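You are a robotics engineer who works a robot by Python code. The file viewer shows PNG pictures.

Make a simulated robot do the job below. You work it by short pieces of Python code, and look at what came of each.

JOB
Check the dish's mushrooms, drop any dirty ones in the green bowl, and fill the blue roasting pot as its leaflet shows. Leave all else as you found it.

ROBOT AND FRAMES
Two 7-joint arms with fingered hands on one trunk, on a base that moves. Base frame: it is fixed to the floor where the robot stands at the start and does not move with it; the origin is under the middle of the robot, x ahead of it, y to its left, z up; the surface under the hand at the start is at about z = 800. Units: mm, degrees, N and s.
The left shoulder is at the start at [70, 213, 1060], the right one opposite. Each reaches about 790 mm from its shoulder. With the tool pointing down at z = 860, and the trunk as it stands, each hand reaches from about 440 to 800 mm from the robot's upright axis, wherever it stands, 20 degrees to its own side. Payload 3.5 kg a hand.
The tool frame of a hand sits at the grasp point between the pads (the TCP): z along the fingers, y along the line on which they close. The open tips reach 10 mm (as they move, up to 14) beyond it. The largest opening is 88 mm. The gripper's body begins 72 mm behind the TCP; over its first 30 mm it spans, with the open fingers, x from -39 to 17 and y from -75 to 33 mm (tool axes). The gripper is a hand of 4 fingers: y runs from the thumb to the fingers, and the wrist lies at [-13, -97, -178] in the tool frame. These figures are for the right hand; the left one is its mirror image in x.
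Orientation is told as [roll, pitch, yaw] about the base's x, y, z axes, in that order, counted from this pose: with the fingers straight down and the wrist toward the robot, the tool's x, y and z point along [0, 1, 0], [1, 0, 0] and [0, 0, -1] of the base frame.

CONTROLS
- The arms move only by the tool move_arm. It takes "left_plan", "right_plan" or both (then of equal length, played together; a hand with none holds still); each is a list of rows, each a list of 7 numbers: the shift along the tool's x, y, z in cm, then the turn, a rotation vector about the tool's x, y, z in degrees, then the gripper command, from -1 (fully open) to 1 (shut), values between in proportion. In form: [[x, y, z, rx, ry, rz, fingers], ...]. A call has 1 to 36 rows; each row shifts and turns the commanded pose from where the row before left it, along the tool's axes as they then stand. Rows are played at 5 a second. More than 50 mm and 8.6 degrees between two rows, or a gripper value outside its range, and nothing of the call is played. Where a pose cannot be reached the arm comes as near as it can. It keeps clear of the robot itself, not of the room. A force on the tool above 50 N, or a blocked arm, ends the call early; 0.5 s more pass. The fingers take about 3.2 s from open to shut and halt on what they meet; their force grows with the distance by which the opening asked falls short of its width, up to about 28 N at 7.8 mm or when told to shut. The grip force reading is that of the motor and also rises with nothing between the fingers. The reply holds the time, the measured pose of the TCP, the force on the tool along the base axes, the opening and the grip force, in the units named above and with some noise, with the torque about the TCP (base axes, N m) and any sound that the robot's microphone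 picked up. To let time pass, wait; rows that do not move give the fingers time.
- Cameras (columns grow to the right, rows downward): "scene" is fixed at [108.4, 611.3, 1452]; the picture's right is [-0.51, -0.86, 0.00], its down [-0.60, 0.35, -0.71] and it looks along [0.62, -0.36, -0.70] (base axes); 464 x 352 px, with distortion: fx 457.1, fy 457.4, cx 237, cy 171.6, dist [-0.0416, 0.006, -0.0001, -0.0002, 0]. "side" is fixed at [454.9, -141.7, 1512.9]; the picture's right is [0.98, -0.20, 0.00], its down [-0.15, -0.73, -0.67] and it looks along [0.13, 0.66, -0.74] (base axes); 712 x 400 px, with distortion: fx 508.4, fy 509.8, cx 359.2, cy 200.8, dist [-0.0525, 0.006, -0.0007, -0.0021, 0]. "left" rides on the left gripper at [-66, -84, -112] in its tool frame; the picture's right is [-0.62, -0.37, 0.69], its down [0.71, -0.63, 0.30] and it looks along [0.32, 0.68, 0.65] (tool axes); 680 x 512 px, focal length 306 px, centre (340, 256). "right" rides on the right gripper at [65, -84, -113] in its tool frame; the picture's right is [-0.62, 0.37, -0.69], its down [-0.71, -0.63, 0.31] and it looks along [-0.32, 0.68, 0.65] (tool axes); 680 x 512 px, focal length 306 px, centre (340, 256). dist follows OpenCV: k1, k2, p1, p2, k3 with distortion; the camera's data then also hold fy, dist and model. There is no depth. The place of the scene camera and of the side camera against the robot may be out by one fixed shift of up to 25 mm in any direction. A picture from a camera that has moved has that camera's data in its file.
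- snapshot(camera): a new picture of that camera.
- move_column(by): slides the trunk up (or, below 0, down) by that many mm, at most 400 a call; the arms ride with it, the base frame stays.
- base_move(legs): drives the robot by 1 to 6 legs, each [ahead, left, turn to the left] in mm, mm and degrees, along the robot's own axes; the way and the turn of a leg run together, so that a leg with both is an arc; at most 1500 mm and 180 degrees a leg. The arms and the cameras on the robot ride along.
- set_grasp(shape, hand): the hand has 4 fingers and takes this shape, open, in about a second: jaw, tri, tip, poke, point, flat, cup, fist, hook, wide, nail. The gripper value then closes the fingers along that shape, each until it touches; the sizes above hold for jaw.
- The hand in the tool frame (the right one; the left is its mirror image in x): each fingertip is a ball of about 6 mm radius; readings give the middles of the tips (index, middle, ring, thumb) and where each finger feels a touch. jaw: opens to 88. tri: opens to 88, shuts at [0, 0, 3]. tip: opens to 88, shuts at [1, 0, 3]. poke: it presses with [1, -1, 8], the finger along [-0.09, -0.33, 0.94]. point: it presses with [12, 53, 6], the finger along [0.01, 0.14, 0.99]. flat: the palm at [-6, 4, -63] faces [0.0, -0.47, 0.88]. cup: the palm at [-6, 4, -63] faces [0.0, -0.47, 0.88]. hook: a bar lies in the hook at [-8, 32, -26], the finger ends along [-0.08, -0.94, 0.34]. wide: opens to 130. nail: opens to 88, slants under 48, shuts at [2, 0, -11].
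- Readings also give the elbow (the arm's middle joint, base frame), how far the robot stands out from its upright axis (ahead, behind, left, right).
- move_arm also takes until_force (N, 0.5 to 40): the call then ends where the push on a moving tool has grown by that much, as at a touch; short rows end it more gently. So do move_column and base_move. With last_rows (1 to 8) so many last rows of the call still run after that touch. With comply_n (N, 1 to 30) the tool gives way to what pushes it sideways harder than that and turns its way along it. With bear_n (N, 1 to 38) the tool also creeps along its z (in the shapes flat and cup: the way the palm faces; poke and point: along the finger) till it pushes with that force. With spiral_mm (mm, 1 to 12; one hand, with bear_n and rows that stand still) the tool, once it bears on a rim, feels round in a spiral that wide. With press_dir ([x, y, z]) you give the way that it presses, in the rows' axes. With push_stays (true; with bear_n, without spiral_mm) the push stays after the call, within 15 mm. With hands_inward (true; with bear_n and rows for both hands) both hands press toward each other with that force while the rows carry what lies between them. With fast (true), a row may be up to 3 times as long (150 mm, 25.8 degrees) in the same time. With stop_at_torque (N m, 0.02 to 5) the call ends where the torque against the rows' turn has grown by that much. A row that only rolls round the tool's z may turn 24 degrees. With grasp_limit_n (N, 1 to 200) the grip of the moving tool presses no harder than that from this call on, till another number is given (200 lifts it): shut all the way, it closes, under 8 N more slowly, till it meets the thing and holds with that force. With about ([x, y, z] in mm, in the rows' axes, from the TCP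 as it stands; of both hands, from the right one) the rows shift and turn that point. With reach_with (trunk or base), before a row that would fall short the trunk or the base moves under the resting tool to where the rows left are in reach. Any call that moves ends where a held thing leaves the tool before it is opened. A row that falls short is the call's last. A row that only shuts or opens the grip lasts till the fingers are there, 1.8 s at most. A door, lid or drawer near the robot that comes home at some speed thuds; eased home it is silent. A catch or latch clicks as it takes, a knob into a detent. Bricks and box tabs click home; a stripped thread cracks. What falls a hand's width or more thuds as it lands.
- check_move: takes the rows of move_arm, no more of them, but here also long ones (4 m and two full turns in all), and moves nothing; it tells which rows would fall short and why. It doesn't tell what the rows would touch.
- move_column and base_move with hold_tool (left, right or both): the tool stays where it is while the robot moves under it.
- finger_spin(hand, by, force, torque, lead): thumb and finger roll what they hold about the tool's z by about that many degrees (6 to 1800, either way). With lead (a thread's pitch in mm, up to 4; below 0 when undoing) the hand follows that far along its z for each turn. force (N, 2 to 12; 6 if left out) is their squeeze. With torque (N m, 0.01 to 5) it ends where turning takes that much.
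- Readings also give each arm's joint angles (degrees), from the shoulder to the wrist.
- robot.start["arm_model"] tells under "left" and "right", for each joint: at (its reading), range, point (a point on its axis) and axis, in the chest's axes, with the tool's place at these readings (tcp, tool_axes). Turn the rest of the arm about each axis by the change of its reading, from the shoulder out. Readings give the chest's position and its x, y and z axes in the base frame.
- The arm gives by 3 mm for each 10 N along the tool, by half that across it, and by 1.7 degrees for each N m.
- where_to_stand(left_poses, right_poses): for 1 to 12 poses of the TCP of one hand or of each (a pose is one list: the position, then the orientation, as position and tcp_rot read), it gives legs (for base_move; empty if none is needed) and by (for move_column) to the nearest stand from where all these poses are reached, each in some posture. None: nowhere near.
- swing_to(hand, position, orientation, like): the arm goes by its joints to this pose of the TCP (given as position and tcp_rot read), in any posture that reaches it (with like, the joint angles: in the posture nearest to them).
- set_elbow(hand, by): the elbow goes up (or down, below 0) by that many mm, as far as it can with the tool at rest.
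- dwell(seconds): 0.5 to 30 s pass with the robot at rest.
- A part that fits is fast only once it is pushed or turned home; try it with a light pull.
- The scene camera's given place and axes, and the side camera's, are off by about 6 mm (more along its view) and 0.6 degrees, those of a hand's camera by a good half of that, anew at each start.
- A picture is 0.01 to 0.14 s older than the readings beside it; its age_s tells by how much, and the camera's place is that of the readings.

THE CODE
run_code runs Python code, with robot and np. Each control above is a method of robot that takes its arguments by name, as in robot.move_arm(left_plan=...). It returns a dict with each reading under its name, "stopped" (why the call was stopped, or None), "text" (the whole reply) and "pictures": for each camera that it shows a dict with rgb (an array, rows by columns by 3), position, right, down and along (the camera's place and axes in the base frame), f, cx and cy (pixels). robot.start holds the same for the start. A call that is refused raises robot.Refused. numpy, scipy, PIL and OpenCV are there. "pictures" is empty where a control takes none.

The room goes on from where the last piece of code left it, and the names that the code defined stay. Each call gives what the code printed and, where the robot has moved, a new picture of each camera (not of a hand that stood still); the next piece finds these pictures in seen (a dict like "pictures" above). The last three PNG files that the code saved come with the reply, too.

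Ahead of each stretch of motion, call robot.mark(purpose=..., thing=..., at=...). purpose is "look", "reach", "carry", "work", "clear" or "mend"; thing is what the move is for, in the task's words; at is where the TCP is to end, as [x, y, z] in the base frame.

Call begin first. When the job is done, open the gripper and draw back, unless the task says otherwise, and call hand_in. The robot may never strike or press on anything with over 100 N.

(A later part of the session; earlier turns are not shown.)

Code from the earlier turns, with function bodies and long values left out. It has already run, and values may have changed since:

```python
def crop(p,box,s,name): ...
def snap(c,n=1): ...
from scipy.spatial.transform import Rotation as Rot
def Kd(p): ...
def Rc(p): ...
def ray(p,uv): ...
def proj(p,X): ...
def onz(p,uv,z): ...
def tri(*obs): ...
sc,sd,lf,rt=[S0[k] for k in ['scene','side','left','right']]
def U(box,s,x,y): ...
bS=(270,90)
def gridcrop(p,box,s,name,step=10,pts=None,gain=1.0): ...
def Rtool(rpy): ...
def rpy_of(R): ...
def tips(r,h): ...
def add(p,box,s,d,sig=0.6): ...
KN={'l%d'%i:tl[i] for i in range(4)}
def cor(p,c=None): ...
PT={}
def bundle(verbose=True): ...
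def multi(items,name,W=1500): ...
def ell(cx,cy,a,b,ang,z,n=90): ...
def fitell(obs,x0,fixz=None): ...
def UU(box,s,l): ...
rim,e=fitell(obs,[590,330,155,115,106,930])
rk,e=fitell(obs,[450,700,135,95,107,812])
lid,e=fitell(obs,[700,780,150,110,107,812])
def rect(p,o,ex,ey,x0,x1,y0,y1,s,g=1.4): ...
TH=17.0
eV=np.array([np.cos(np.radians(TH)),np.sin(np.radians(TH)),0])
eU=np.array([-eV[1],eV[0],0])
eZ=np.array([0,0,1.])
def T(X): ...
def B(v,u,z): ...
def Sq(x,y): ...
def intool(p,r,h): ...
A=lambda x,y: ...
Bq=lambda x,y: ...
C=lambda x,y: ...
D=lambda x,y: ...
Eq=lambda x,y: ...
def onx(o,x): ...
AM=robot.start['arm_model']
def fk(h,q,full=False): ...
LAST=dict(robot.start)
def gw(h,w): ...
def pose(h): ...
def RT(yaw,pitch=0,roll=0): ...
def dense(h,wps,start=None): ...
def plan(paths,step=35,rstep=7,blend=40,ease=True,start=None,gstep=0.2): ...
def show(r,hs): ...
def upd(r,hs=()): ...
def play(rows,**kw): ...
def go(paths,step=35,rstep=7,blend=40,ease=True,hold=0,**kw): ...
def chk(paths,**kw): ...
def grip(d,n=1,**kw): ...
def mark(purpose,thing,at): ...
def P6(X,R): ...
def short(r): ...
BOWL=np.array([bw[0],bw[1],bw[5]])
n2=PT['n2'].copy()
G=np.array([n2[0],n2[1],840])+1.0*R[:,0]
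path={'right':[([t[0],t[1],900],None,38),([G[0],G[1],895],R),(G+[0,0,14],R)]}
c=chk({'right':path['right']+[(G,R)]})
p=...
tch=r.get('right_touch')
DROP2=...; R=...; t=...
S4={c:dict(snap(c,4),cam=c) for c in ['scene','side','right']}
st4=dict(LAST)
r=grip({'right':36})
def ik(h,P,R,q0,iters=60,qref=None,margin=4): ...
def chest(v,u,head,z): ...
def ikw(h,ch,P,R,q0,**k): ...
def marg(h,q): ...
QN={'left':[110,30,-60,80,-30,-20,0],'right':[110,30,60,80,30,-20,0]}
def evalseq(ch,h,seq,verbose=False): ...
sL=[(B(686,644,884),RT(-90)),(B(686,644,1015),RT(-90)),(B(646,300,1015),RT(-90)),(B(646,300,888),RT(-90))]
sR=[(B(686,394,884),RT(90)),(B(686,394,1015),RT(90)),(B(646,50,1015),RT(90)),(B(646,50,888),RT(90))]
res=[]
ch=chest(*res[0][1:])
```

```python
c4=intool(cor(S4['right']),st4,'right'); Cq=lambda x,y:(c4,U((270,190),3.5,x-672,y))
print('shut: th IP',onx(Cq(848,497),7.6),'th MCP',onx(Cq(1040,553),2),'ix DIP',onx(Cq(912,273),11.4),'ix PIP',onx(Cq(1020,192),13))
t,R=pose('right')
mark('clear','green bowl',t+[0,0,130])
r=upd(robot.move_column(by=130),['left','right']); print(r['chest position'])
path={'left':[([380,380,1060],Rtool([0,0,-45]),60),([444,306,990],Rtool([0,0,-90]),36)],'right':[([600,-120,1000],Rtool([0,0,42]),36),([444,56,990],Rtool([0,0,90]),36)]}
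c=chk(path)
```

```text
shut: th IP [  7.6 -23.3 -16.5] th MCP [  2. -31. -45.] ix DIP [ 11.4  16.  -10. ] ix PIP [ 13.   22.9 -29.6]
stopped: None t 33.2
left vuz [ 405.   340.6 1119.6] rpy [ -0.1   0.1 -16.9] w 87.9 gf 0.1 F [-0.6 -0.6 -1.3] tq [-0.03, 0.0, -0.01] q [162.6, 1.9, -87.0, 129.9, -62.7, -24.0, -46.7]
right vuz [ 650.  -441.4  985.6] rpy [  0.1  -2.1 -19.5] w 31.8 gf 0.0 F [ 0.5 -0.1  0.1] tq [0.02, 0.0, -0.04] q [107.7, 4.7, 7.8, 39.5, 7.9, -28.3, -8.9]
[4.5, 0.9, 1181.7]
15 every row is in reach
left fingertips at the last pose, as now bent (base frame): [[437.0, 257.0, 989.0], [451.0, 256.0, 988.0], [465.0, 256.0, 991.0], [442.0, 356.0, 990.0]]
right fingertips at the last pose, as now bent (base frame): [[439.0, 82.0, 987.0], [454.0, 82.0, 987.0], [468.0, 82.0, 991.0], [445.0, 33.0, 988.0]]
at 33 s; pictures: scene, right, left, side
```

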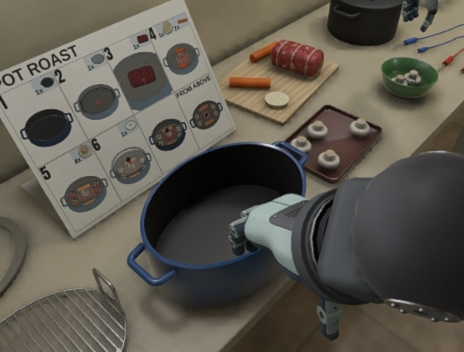

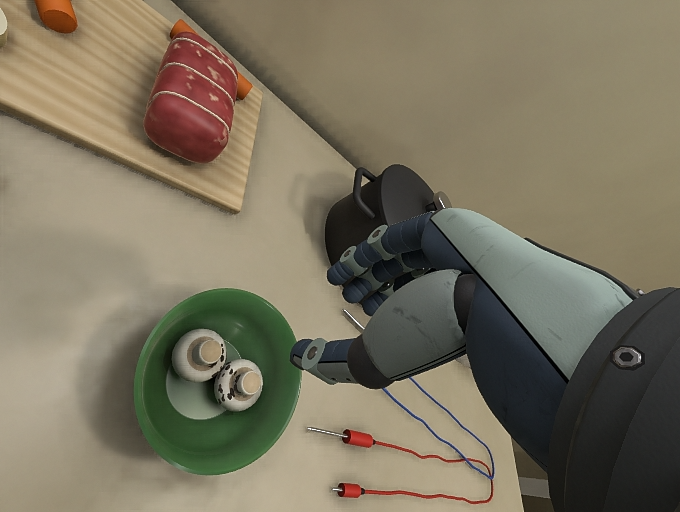

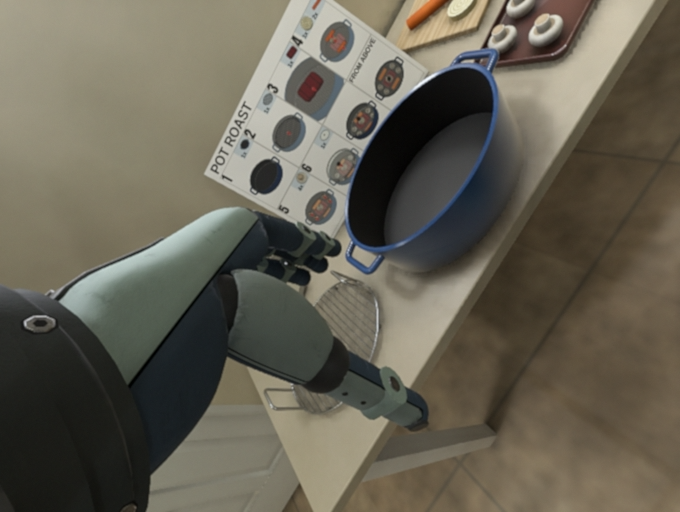

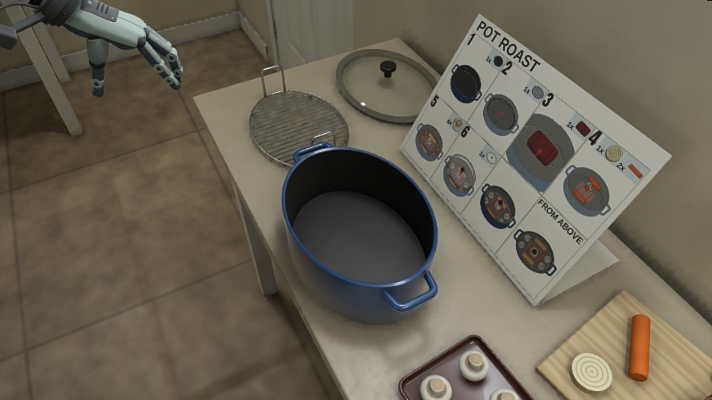

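```python
S5={c:dict(snap(c,4),cam=c) for c in ['scene','side','right','left']}; st5=dict(LAST)
PIT=25
sL=[(B(686,644,884),RT(-90,PIT)),(B(686,644,1015),RT(-90,PIT)),(B(646,300,1015),RT(-90,PIT)),(B(646,300,888),RT(-90,PIT))]
sR=[(B(686,394,884),RT(90,PIT)),(B(686,394,1015),RT(90,PIT)),(B(646,50,1015),RT(90,PIT)),(B(646,50,888),RT(90,PIT))]
res=[]
for v in (180,220,260,300):
  for u in (300,350,400):
    for hd in (-10,0):
      for z in (1182,1260):
        ch=chest(v,u,hd,z); res.append((round(float(min(evalseq(ch,'left',sL),evalseq(ch,'right',sR))),1),v,u,hd,z))
res.sort(reverse=True); print(res[:30])
for a in [(220,340,-5,1182),(240,340,-5,1260)]:
    ch=chest(*a); evalseq(ch,'left',sL,True); evalseq(ch,'right',sR,True)
multi([(S5['right'],(0,0,290,230),5)],'a.png')
```

```text
[(15.5, 300, 350, 0, 1260), (15.4, 300, 350, 0, 1182), (15.2, 300, 400, -10, 1182), (14.9, 260, 350, 0, 1182), (14.3, 260, 350, 0, 1260), (14.1, 300, 400, -10, 1260), (13.0, 260, 400, -10, 1182), (12.3, 220, 350, 0, 1182), (11.9, 220, 350, 0, 1260), (11.6, 300, 300, 0, 1182), (10.8, 300, 400, 0, 1182), (10.8, 260, 400, -10, 1260), (10.2, 300, 300, 0, 1260), (10.1, 300, 400, 0, 1260), (10.0, 260, 400, 0, 1182), (9.5, 260, 300, 0, 1182), (9.5, 180, 350, 0, 1182), (9.0, 260, 400, 0, 1260), (8.8, 300, 350, -10, 1182), (8.6, 220, 400, -10, 1182), (8.1, 220, 400, 0, 1182), (7.9, 260, 300, 0, 1260), (7.6, 300, 350, -10, 1260), (7.0, 220, 400, 0, 1260), (7.0, 180, 350, 0, 1260), (6.8, 220, 400, -10, 1260), (6.3, 220, 300, 0, 1182), (6.1, 260, 350, -10, 1182), (5.6, 180, 400, 0, 1182), (4.5, 260, 350, -10, 1260)]
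left [686. 644. 884.] [120.3   2.4 -35.5  98.  -45.1 -23.7 -87.3] 0.0 0.0 elbow [ 573.   550.  1311.2]
left [ 686.  644. 1015.] [140.3   1.2 -37.  100.8 -45.6 -41.3 -84.6] 0.0 0.0 elbow [ 512.7  549.9 1395. ]
left [ 646.  300. 1015.] [143.4  -7.7  31.5  99.8   3.4 -38.  -58. ] 0.0 0.0 elbow [ 492.9  473.2 1401.4]
left [646. 300. 888.] [119.6  -4.   39.2  96.6  22.4 -20.8 -71.1] 0.0 0.0 elbow [ 567.   482.3 1308.4]
right [686. 394. 884.] [106.2 -16.5  51.2  66.5  40.4 -31.6 -90.2] 0.0 0.0 elbow [ 547.2  201.8 1242.4]
right [ 686.  394. 1015.] [122.6 -14.1  57.4  68.5  45.8 -45.  -89.1] 0.0 0.0 elbow [ 520.3  194.  1320.3]
right [ 646.   50. 1015.] [ 138.3   36.    36.   103.1   49.3  -38.6 -121.2] 0.0 0.0 elbow [ 436.5  -54.8 1352.3]
right [646.  50. 888.] [ 122.    34.1   30.3  102.1   35.3  -24.3 -120. ] 0.0 0.0 elbow [ 481.4  -52.5 1294.9]
left [686. 644. 884.] [108.7   3.7 -33.2  96.1 -43.4 -13.7 -89.3] 0.0 0.0 elbow [ 613.3  554.3 1332.5]
left [ 686.  644. 1015.] [131.6   2.  -35.5 106.3 -41.5 -28.6 -91.3] 0.0 0.0 elbow [ 562.4  550.4 1439.3]
left [ 646.  300. 1015.] [132.   -6.4  36.1 103.9  13.3 -24.5 -62.7] 0.0 0.0 elbow [ 552.4  474.2 1438.5]
left [646. 300. 888.] [105.8  -3.8  41.   94.   27.3 -10.2 -76. ] 0.0 0.0 elbow [ 609.3  481.  1320.1]
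right [686. 394. 884.] [ 93.6 -16.3  52.6  63.9  43.4 -20.8 -95.7] 0.0 0.0 elbow [ 574.   200.7 1260.4]
right [ 686.  394. 1015.] [111.4 -11.9  61.5  74.1  49.6 -29.9 -90.7] 0.0 0.0 elbow [ 563.9  181.8 1351.3]
right [ 646.   50. 1015.] [ 127.    41.9   39.7  108.4   48.9  -24.9 -121.7] 0.0 0.0 elbow [ 470.4  -79.7 1381.8]
right [646.  50. 888.] [ 109.6   35.4   31.4  100.7   31.5  -14.7 -122.7] 0.0 0.0 elbow [ 516.7  -59.2 1320.5]
at 33 s; pictures: a.png
```

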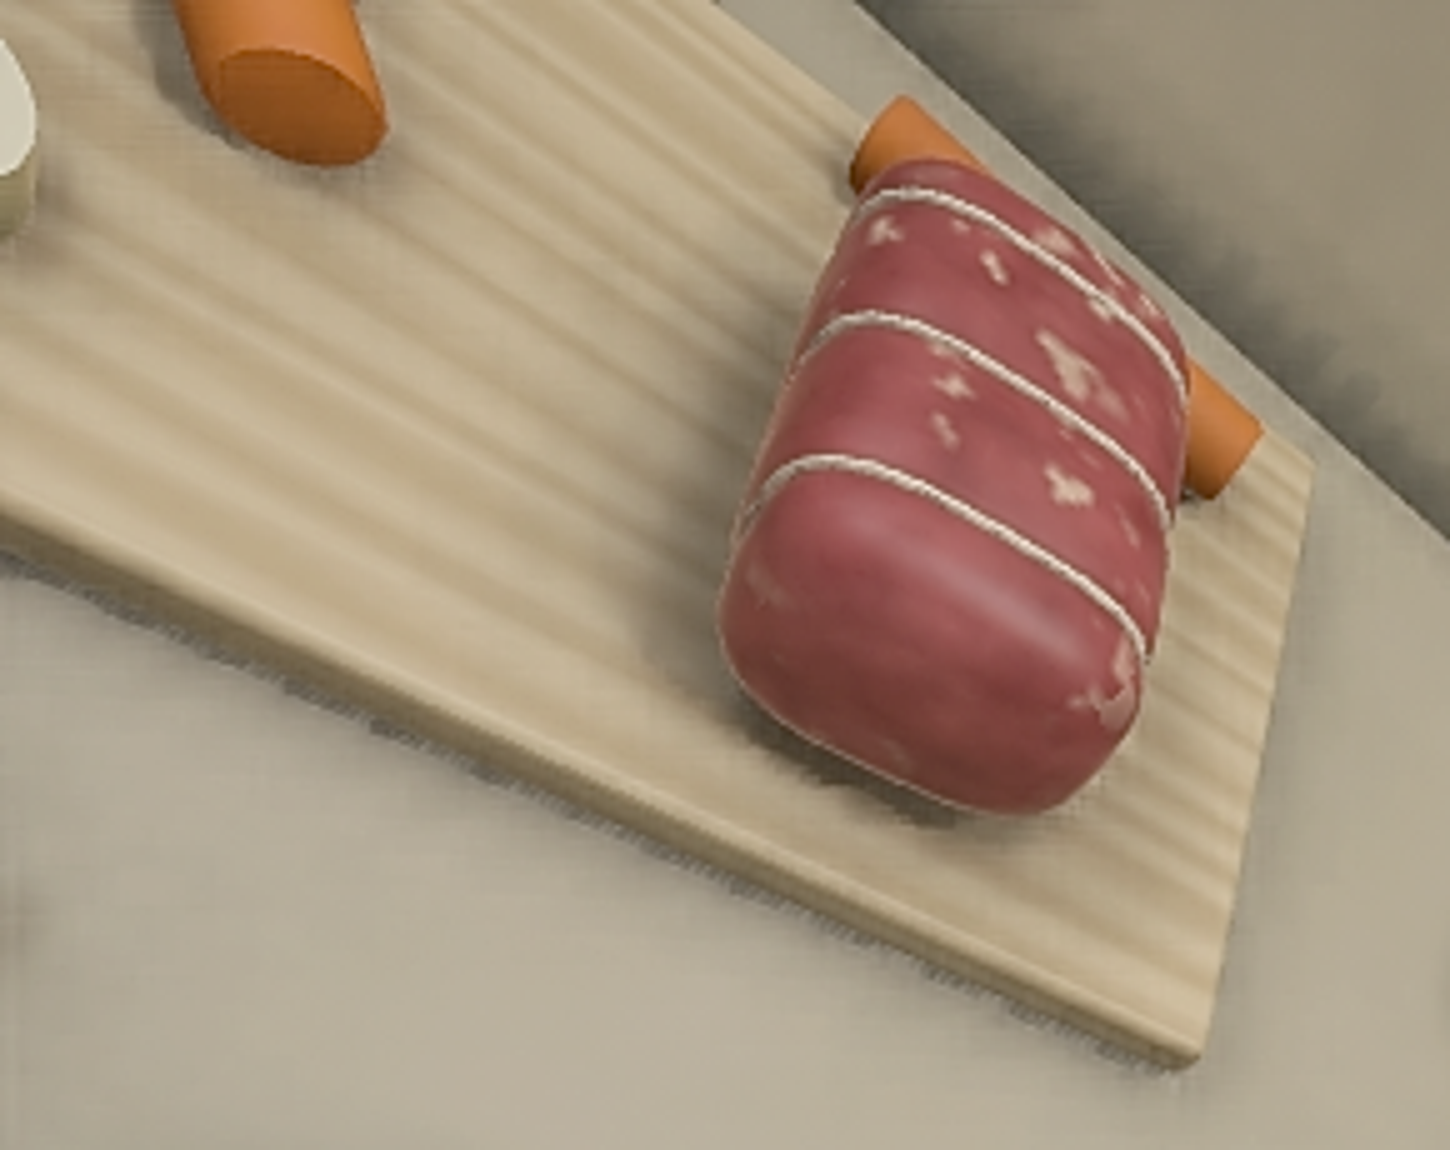

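```python
sv,su=260,355
bx,by,_=LAST['robot x, y, heading']
def rel(v,u,z): return np.array([v-sv+bx,u-su+by,z])
RL,RR=Rtool([0,PIT,-90]),Rtool([0,PIT,90])
pre={'left':[([370,375,1060],Rtool([0,12,-45]),60),(rel(686,644,975),RL,32)],'right':[([600,-120,1000],Rtool([0,10,42]),32),(rel(686,394,975),RR,32)]}
full={'left':pre['left']+[(rel(686,644,882),RL),(rel(686,644,1015),RL),(rel(646,300,1015),RL),(rel(646,300,886),RL)],'right':pre['right']+[(rel(686,394,882),RR),(rel(686,394,1015),RR),(rel(646,50,1015),RR),(rel(646,50,886),RR)]}
c=chk(full,step=45,rstep=8)
```

```text
29 every row is in reach
left fingertips at the last pose, as now bent (base frame): [[376.0, -95.0, 864.0], [390.0, -96.0, 863.0], [404.0, -97.0, 865.0], [381.0, -6.0, 907.0]]
right fingertips at the last pose, as now bent (base frame): [[377.0, -280.0, 872.0], [392.0, -280.0, 872.0], [406.0, -278.0, 876.0], [383.0, -324.0, 894.0]]
at 33 s; pictures: scene, side
```

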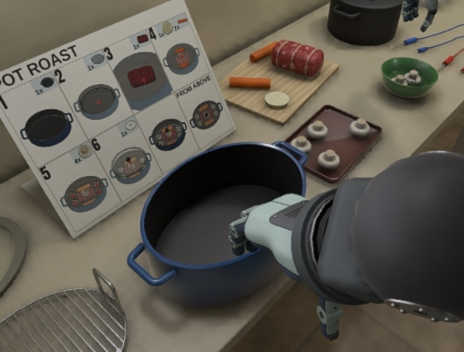

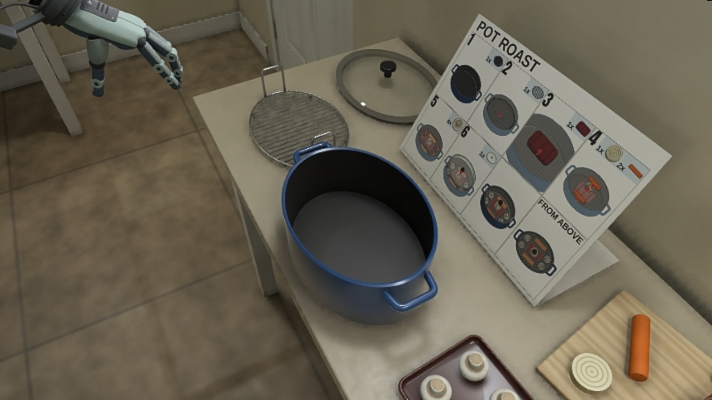

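```python
def leg_to(v,u,head):
    x,y,h=LAST['robot x, y, heading']; d=B(v,u,0)[:2]-[x,y]; th=head+TH-h; a=-np.radians(h+th/2)
    b=np.array([[np.cos(a),-np.sin(a)],[np.sin(a),np.cos(a)]])@d/np.sinc(th/360)
    return [float(b[0]),float(b[1]),float(th)]
mark('reach','rack',B(686,394,975))
r=go(pre,step=42,rstep=8)
assert not short(r)
S6={c:dict(snap(c,3),cam=c) for c in ['scene','side','right','left']}; st6=dict(LAST)
lg=leg_to(sv,su,0); print(lg)
r=upd(robot.base_move(legs=[lg]),['left','right']); print(T([*r['robot x, y, heading'][:2],0]),r['robot x, y, heading'],r['stands out'])
S7={c:dict(snap(c,4),cam=c) for c in ['scene','side','right','left']}; st7=dict(LAST)
multi([(S6['left'],(0,0,680,512),1.1),(S6['right'],(0,0,680,512),1.1),(S6['side'],(0,0,712,400),1.1),(S6['scene'],(0,0,464,352),1.3)],'a.png')
```

```text
stopped: None t 37.1
left vuz [488.1 156.1 974.9] rpy [   0.    25.1 -107.1] w 31.1 gf 0.1 F [-0.4  0.3  0.6] tq [-0.01, 0.02, 0.0] q [131.5, -15.0, -45.8, 109.7, -61.2, -26.9, -83.4]
right vuz [419.4 -81.7 975.8] rpy [-0.1 25.2 72.4] w 30.0 gf 0.0 F [-0.  -0.1 -0.1] tq [-0.03, 0.01, 0.02] q [138.8, -15.2, 32.4, 96.1, 1.2, -34.6, -56.9]
  left joints allow a turn about the tool's z of : [70.0, -30.0]
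  right joints allow a turn about the tool's z of : [10.0, -50.0]
[207.96412529801952, 387.89818696602015, 16.9]
stopped: None t 41.1
left vuz [686.4 640.1 975.9] rpy [  0.   25.1 -90.5] w 31.1 gf 0.0 F [-0.2  0.6 -0.6] tq [-0.04, 0.0, 0.01] q [131.5, -14.9, -45.8, 109.6, -61.2, -27.0, -83.4]
right vuz [688.  390.6 976.4] rpy [ 0.  25.1 89.1] w 30.0 gf 0.0 F [ 0.8 -0.5  1. ] tq [-0.02, 0.0, -0.01] q [136.7, -12.5, 36.3, 95.9, 7.9, -34.4, -60.4]
[264.9 344.8   0. ] [152.5, 407.2, 16.5] [487.0, 265.0, 365.0, 274.0]
at 41 s; pictures: scene, right, left, side, a.png
```

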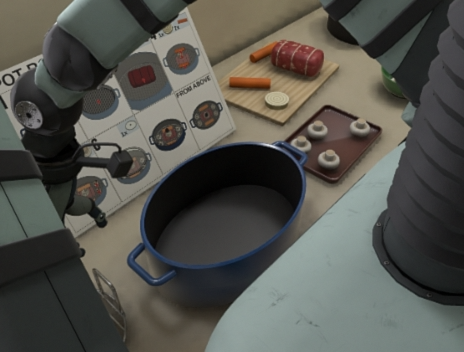

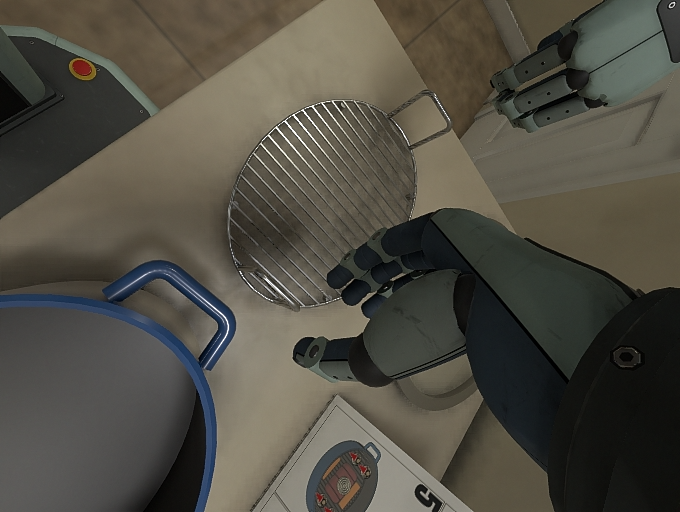

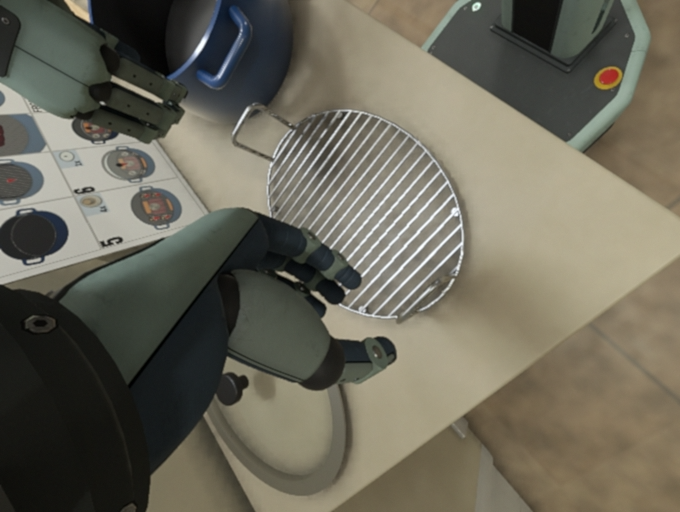

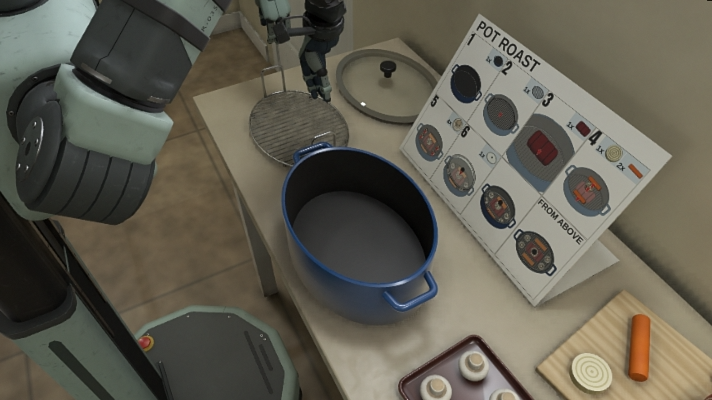

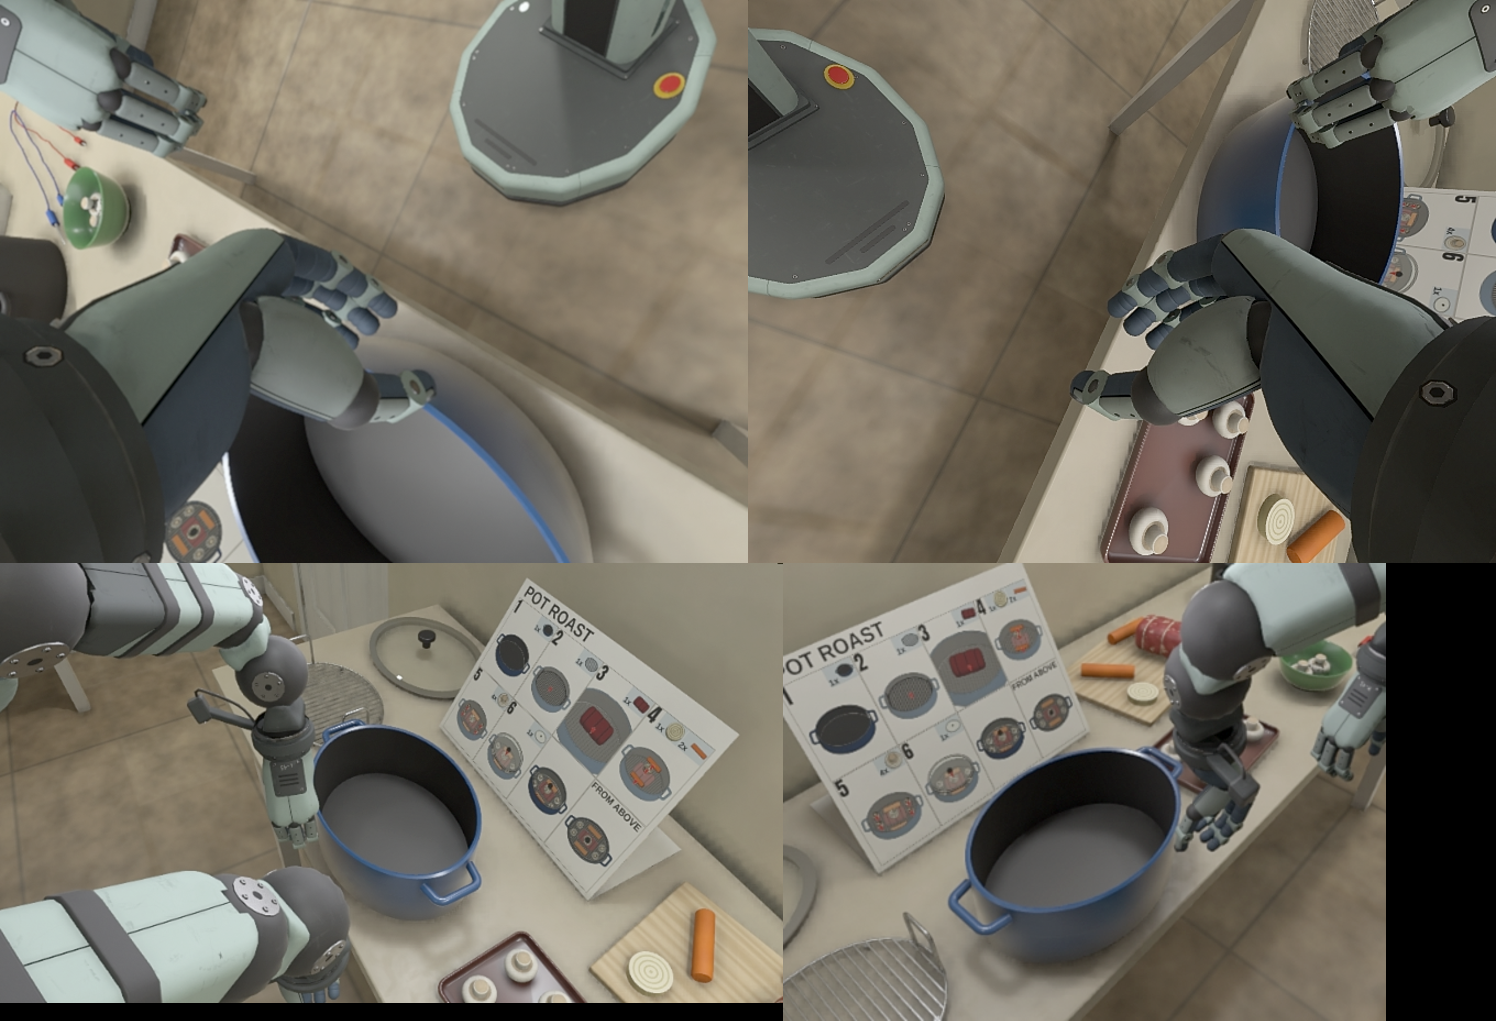

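```python
def rackpts(v,u,ang,hz=882,hu=125,hw=23,z=812):
    a=np.radians(ang); du=np.cos(a)*eU-np.sin(a)*eV; dv=np.cos(a)*eV+np.sin(a)*eU; c=B(v,u,0); P=[]
    for s in(-1,1):
        for w in np.linspace(-hw,hw,5): P.append(c+s*hu*du+w*dv+hz*eZ)
        for w in(-hw,hw): P.append(c+s*hu*du+w*dv+z*eZ)
    return np.array(P)
M=np.r_[rackpts(686,519,0),ell(*rk,n=40),ell(*rim),[PT['BL'],PT['g1']],ell(*lid,n=60)]
L7,R7=cor(S7['left']),cor(S7['right'])
print(multi([(R7,(200,70,470,330),5.4,proj(R7,M))],'a.png'))
print(multi([(L7,(210,80,480,340),5.4,proj(L7,M),1.0)],'b.png'))
print(multi([(R7,(0,240,400,512),2.2,proj(R7,M)),(L7,(190,340,370,512),3.4,proj(L7,M)),(S7['side'],(240,20,380,170),5,proj(cor(S7['side']),np.r_[tips(st7,'left'),tips(st7,'right')])),(L7,(60,0,300,240),3.1,proj(L7,M))],'c.png'))
```

```text
[(0, 0)]
[(0, 0)]
[(0, 0), (880, 0), (0, 598), (700, 598)]
at 41 s; pictures: a.png, b.png, c.png
```

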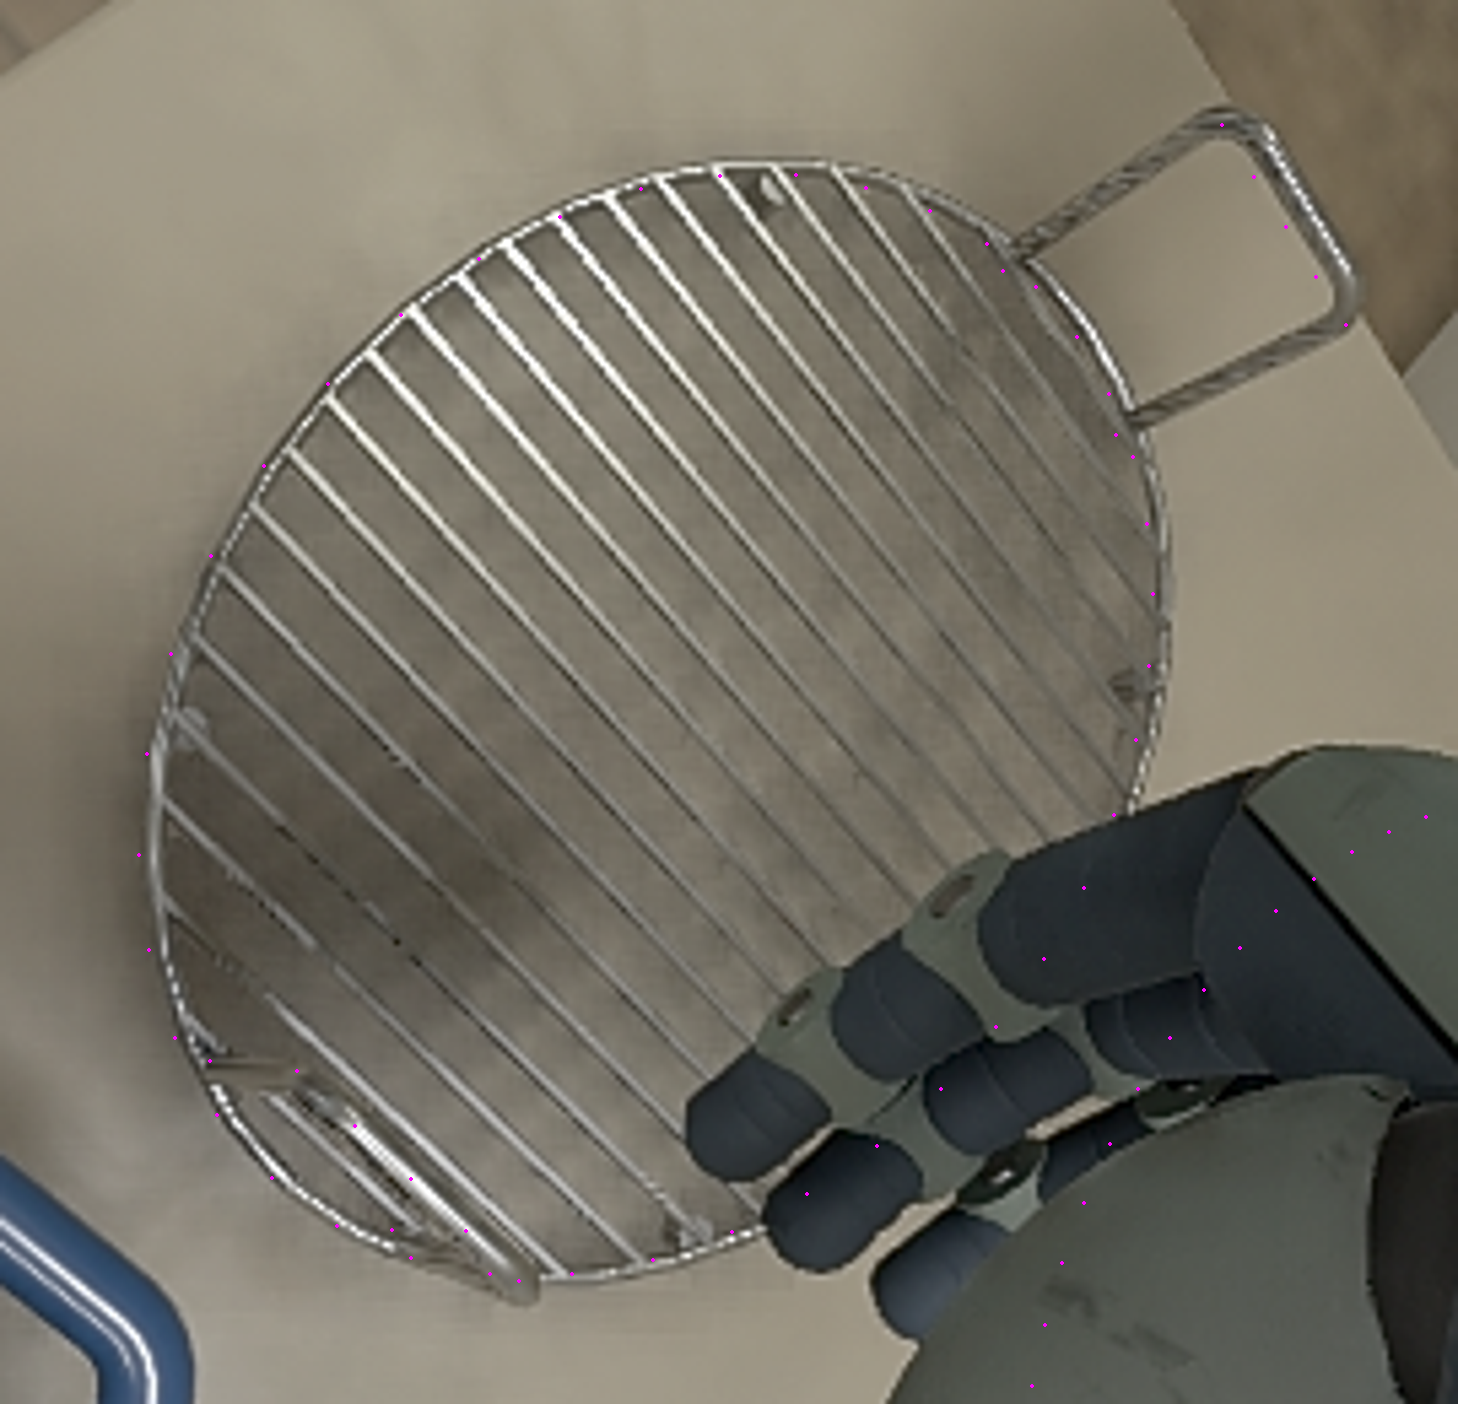

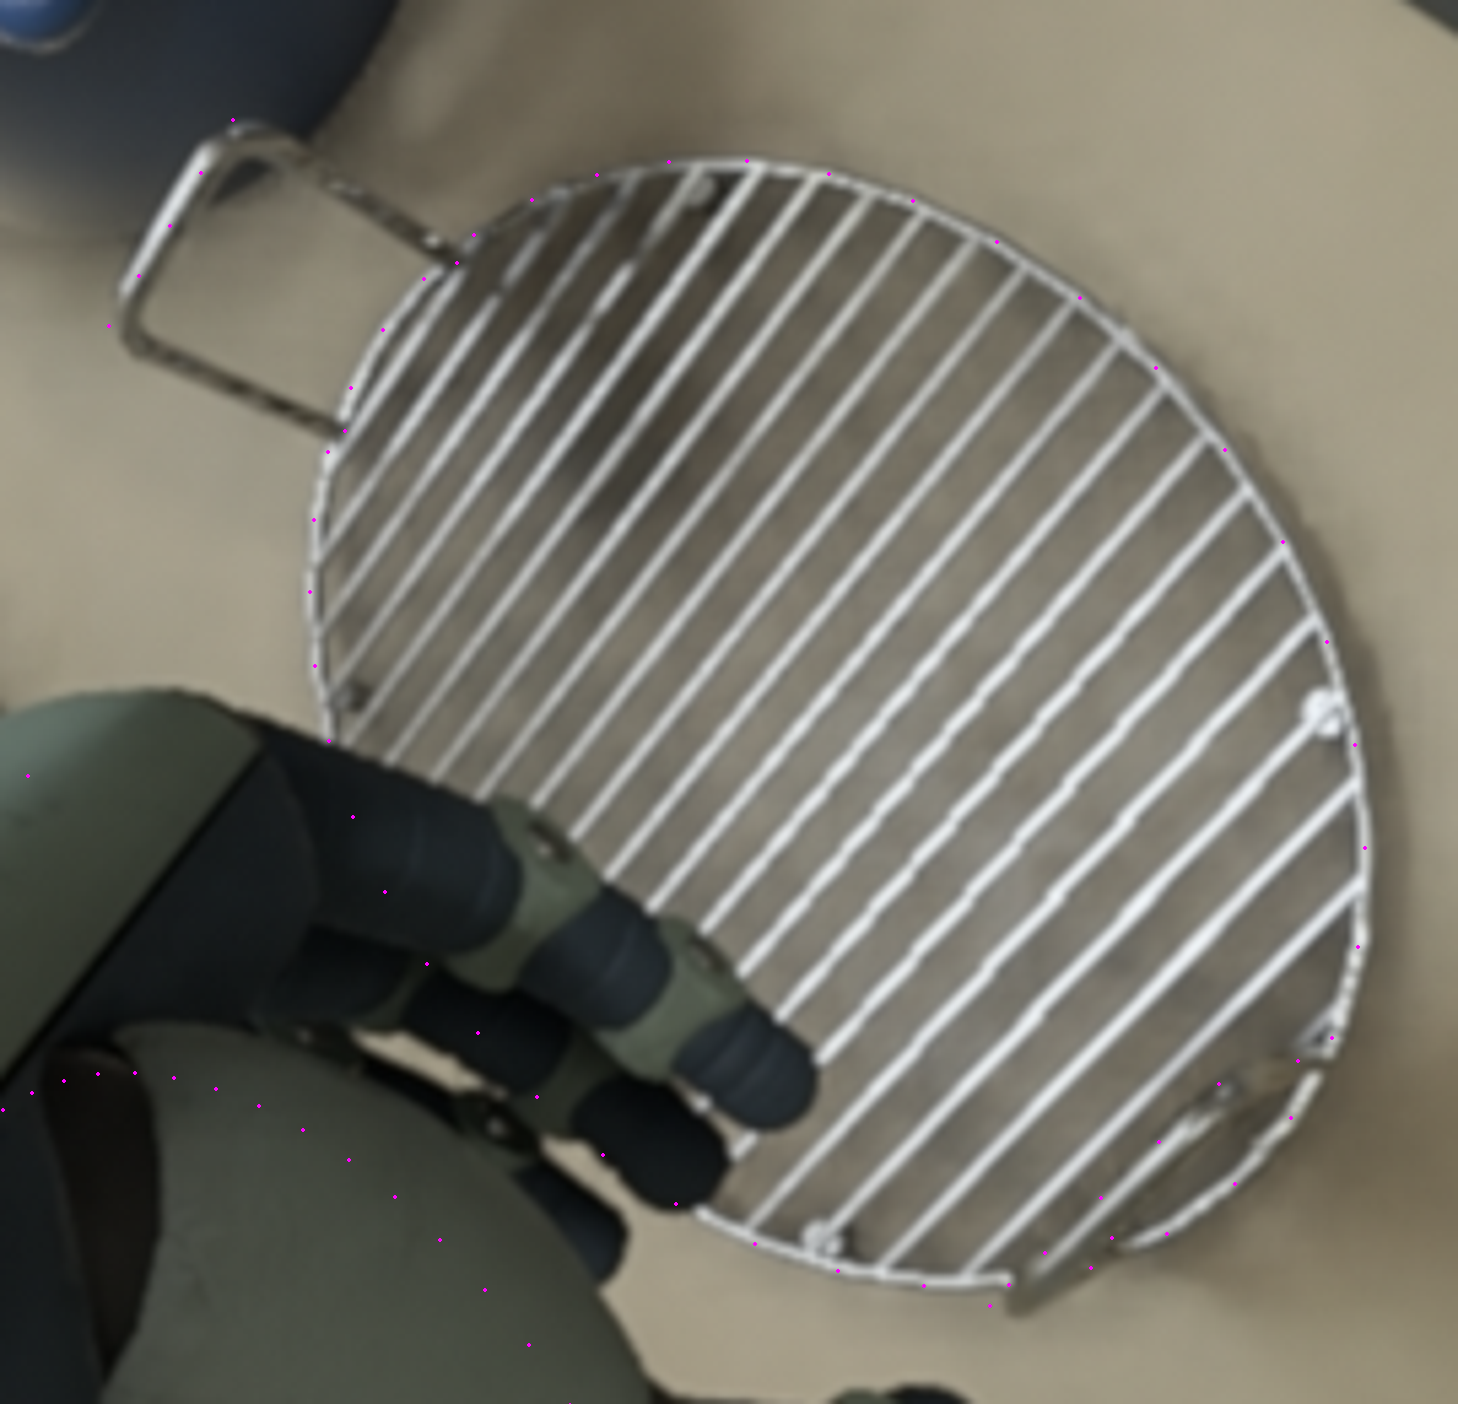

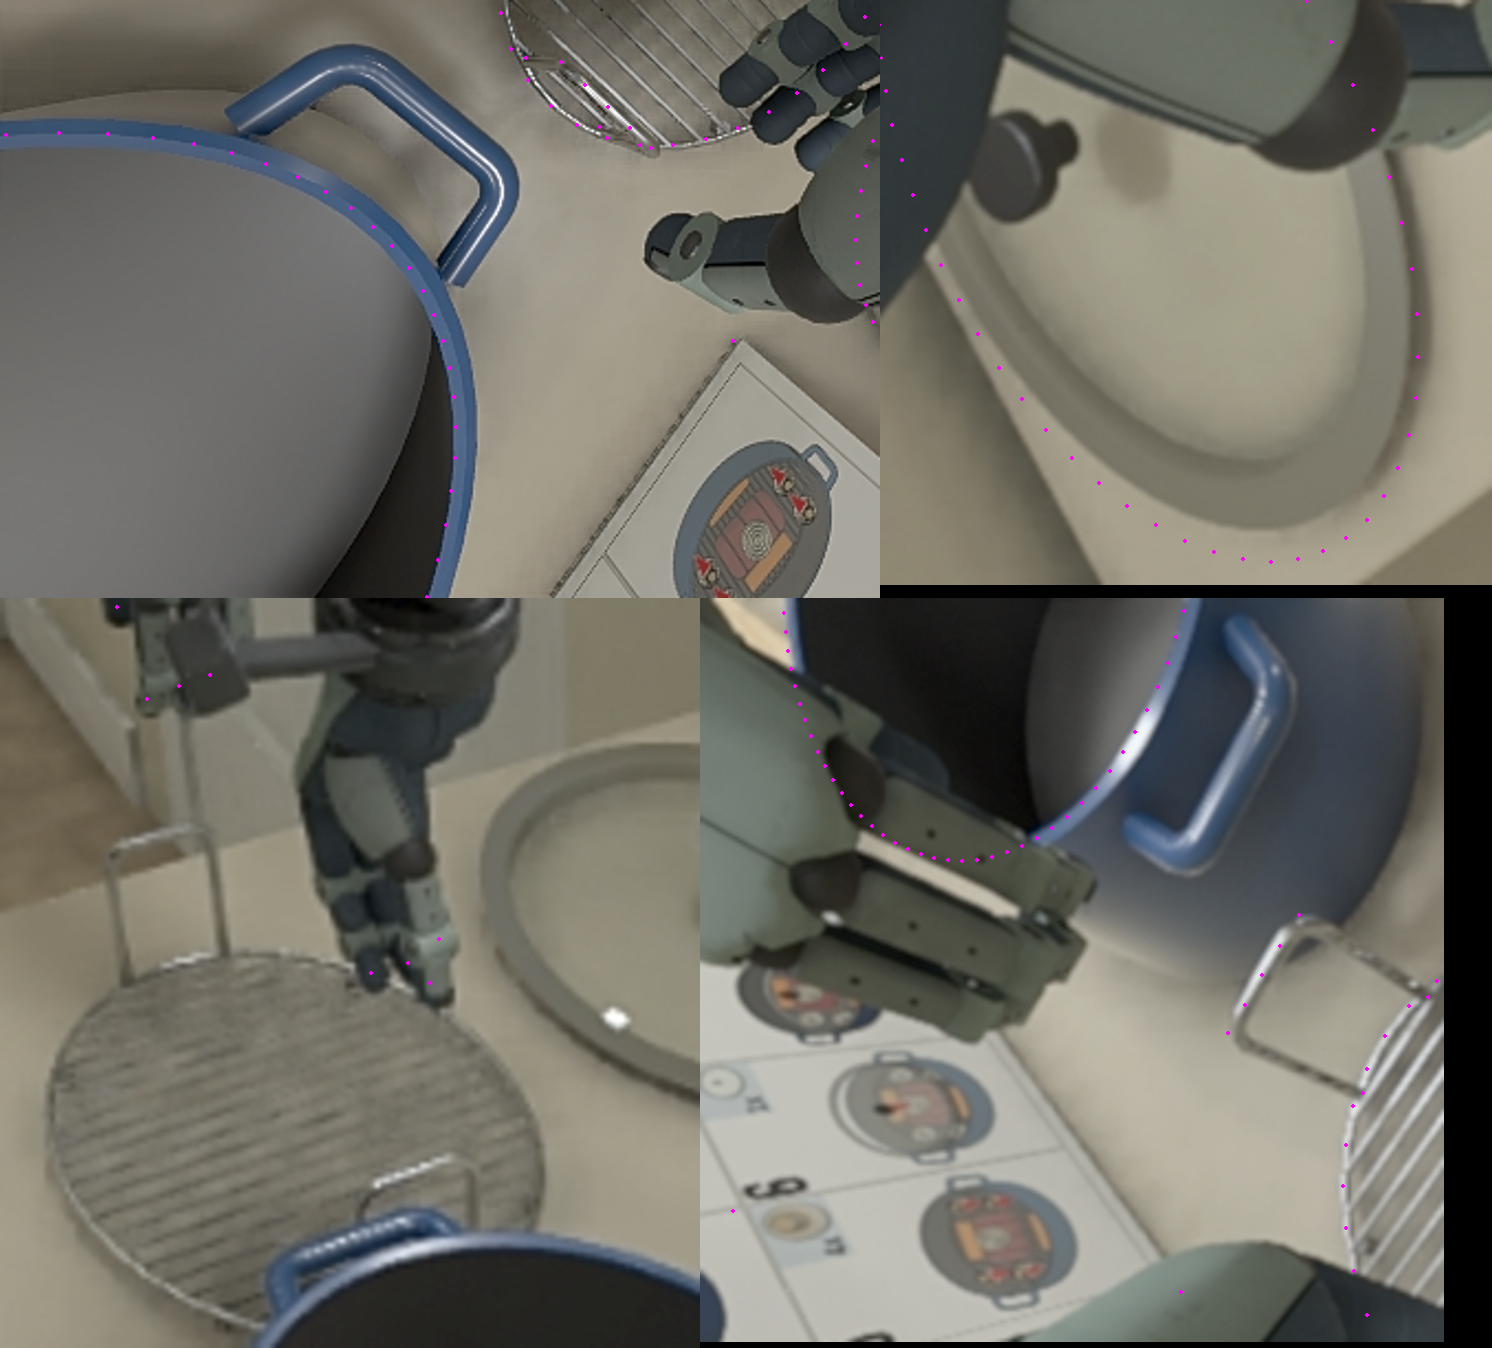

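```python
add(S7['right'],(200,70),5.4,dict(hLa=(1018,252),hLb=(1131,421),hL=(1305,203),hRa=(208,1068),ft1=(190,726),ft2=(692,1230),ft3=(770,188),ft4=(1130,684)),0.8)
add(S7['left'],(210,80),5.4,dict(hRa=(456,260),hR=(164,227),hLa=(1318,1068),ft1=(700,188),ft2=(349,692),ft3=(1324,712),ft4=(822,1240)),0.8)
add(S7['right'],(200,70),5.4,dict(hR=(415,1180)),1.5); add(S7['left'],(210,80),5.4,dict(hL=(1120,1200)),1.5)
add(sd,(230,30),6,dict(hLa=(213,405),hLb=(330,370),hL=(250,224),hR=(556,626),knob=(949,207)),0.7)
add(sc,(0,200),6,dict(hR=(620,460)),1)
add(S7['right'],(0,240),2.2,dict(BL=(741,339)),1)
add(S7['left'],(190,340),3.4,dict(knob=(124,168)),1)
t7=tips(st7,'right'); KN.update({'rb%d'%i:t7[i] for i in range(4)})
t7=tips(st7,'left'); KN.update({'lb%d'%i:t7[i] for i in range(4)})
add(S7['right'],(200,70),5.4,dict(rb0=(737,1130),rb1=(815,1222),rb2=(920,1290)),1.5)
add(S7['left'],(210,80),5.4,dict(lb0=(766,1080),lb1=(677,1160)),1.5)
add(S7['side'],(240,20),5,dict(rb0=(371,973-598),rb3=(434,988-598)),1.2)
bundle(False)
for n in ['hL','hR','hLa','hLb','hRa','ft1','ft2','ft3','ft4','knob','BL','n1','n3','f1','f2','on']: print(n,T(PT[n]))
csc,csd,clf,crt=[cor(q) for q in (sc,sd,lf,rt)]; L7,R7=cor(S7['left']),cor(S7['right'])
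RIMOBS=[(sd,UU((230,30),6,[(330,940),(400,805),(500,738),(640,710),(800,730),(950,800),(1080,900),(1165,1005)])+UU((390,0),4,[(180,940),(160,1045)])),
     (sc,UU((0,200),6,[(853,130),(880,260),(970,350),(1150,402)])+UU((0,0),5,[(790,920),(1000,770),(1200,717)])+UU(bS,9,[(100,545),(250,655),(310,850)])+UU((110,120),3.6,[(400,513),(530,466),(650,350)])),
     (rt,UU((40,0),4,[(200,130),(400,370),(462,570),(430,690)])+UU((0,0),3,[(30,646),(200,635)])),
     (lf,UU((130,0),5,[(1200,135),(950,480),(800,900),(900,1082),(1100,990),(1400,650)])),
     (S7['right'],UU((0,240),2.2,[(10,134),(150,137),(300,174),(400,249),(455,360),(465,460),(445,570)])),
     (S7['left'],UU((60,0),3.1,[(492,12),(452,120),(400,192),(340,240)]))]
rim,e=fitell([(cor(p),q) for p,q in RIMOBS],rim); print(rim,e,T([rim[0],rim[1],rim[5]]))
rk,e=fitell([(R7,UU((200,70),5.4,[(155,850),(200,640),(330,392),(510,238),(760,163),(910,187),(1090,335),(1165,560),(1150,740),(600,1277),(270,1170)])),(L7,UU((210,80),5.4,[(313,570),(385,330),(560,190),(750,163),(1020,260),(1250,490),(1365,850),(1240,1178),(930,1280),(750,1236)]))],rk); print(rk,e,T([rk[0],rk[1],rk[5]]))
```

```text
scene [  6.7 -23.3  17.5] [np.float64(0.19), np.float64(0.02), np.float64(0.16)]
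side [13.5 11.5 -5.7] [np.float64(-0.04), np.float64(0.09), np.float64(0.11)]
left [-3.4  1.6 -1.6] [np.float64(-0.02), np.float64(-0.21), np.float64(0.08)]
right [ 0.1 -0.6 -5.7] [np.float64(0.03), np.float64(0.19), np.float64(-0.44)]
rms 0.6645369447258136
bad scene BR [-0.5 -2.2]
bad left l3 [-1.2 -3.1]
bad right rb0 [-2.5 -1.1]
bad right rb1 [-2.5 -0.3]
bad left lb1 [-0.6  2.6]
hL [684.4 647.7 884.7]
hR [686.7 393.3 883.3]
hLa [661.6 649.  812.7]
hLb [710.4 653.9 807.3]
hRa [663.1 392.7 811.8]
ft1 [618.  434.5 810. ]
ft2 [755.8 435.2 809.1]
ft3 [616.4 606.2 810. ]
ft4 [754.8 607.  808.3]
knob [932.6 566.7 858.5]
BL [844.2 363.7 803. ]
n1 [620.6 -97.3 842.5]
n3 [ 629.2 -228.2  842.2]
f1 [688.2 -92.3 842.3]
f2 [ 692.4 -157.7  842.5]
on [ 827.3 -183.2  826.9]
[565.7 357.5 149.1 108.4 106.9 910.9] 0.7528597661691084 [645.6 176.5 910.9]
[504.3 698.3 133.   96.6 108.1 813.3] 0.539607743015742 [686.4 520.3 813.3]
at 41 s; pictures: none, as the robot has not moved
```

```python
print('pot handle corner',T(tri((R7,U((0,240),2.2,500,188)),(L7,U((60,0),3.1,1185-700,857-598)),(csc,U((0,200),6,785,362)))[0]))
RL,RR=RT(-90+.4,PIT),RT(90+.4,PIT)
GL,GR=B(680.5,647.3,884.3),B(682,393.5,884.3)
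path={'left':[(GL+[0,0,40],RL,20),(GL+[0,0,20],RL,18)],'right':[(GR+[0,0,40],RR,20),(GR+[0,0,20],RR,18)]}
mark('reach','rack',GR)
r=go(path,step=22)
S8={c:dict(snap(c,3),cam=c) for c in ['side','right','left']}; st8=dict(LAST)
bar=lambda g:np.array([B(686+d,T(g)[1],884) for d in np.linspace(-16,16,5)])
M=np.r_[bar(GL),bar(GR),tips(r,'left'),tips(r,'right')]
print(r['left_fingertips'],r['right_fingertips'])
multi([(S8['right'],(230,230,400,400),4.3,proj(cor(S8['right']),M)),(S8['left'],(280,230,450,400),4.3,proj(cor(S8['left']),M)),(S8['right'],(400,30,570,200),4.3,proj(cor(S8['right']),M)),(S8['left'],(110,30,280,200),4.3,proj(cor(S8['left']),M))],'a.png')
```

```text
pot handle corner [673.1 350.8 895.2]
stopped: None t 42.6
left vuz [678.5 645.6 904.6] rpy [ -0.1  25.  -89.4] w 17.1 gf 0.2 F [-0.8 -0.6 -0.2] tq [-0.01, -0.04, 0.01] q [122.6, -11.4, -42.1, 109.4, -55.3, -18.0, -87.1]
right vuz [680.5 392.7 904.8] rpy [-0.1 25.  90.4] w 18.3 gf 0.1 F [ 0.3 -0.1  0.9] tq [0.03, 0.04, 0.02] q [126.5, -14.6, 35.5, 95.2, 11.1, -25.5, -64.5]
  left joints allow a turn about the tool's z of : [80.0, -60.0]
  right joints allow a turn about the tool's z of : [30.0, -40.0]
[[-4.7, 11.1, 2.9], [8.7, 15.0, 2.4], [23.0, 15.5, -0.6], [-1.0, -9.9, 0.7]] [[4.3, 14.0, 2.1], [-9.5, 16.0, 2.4], [-22.8, 15.3, -0.6], [0.4, -14.5, 1.6]]
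at 43 s; pictures: scene, right, left, side, a.png
```

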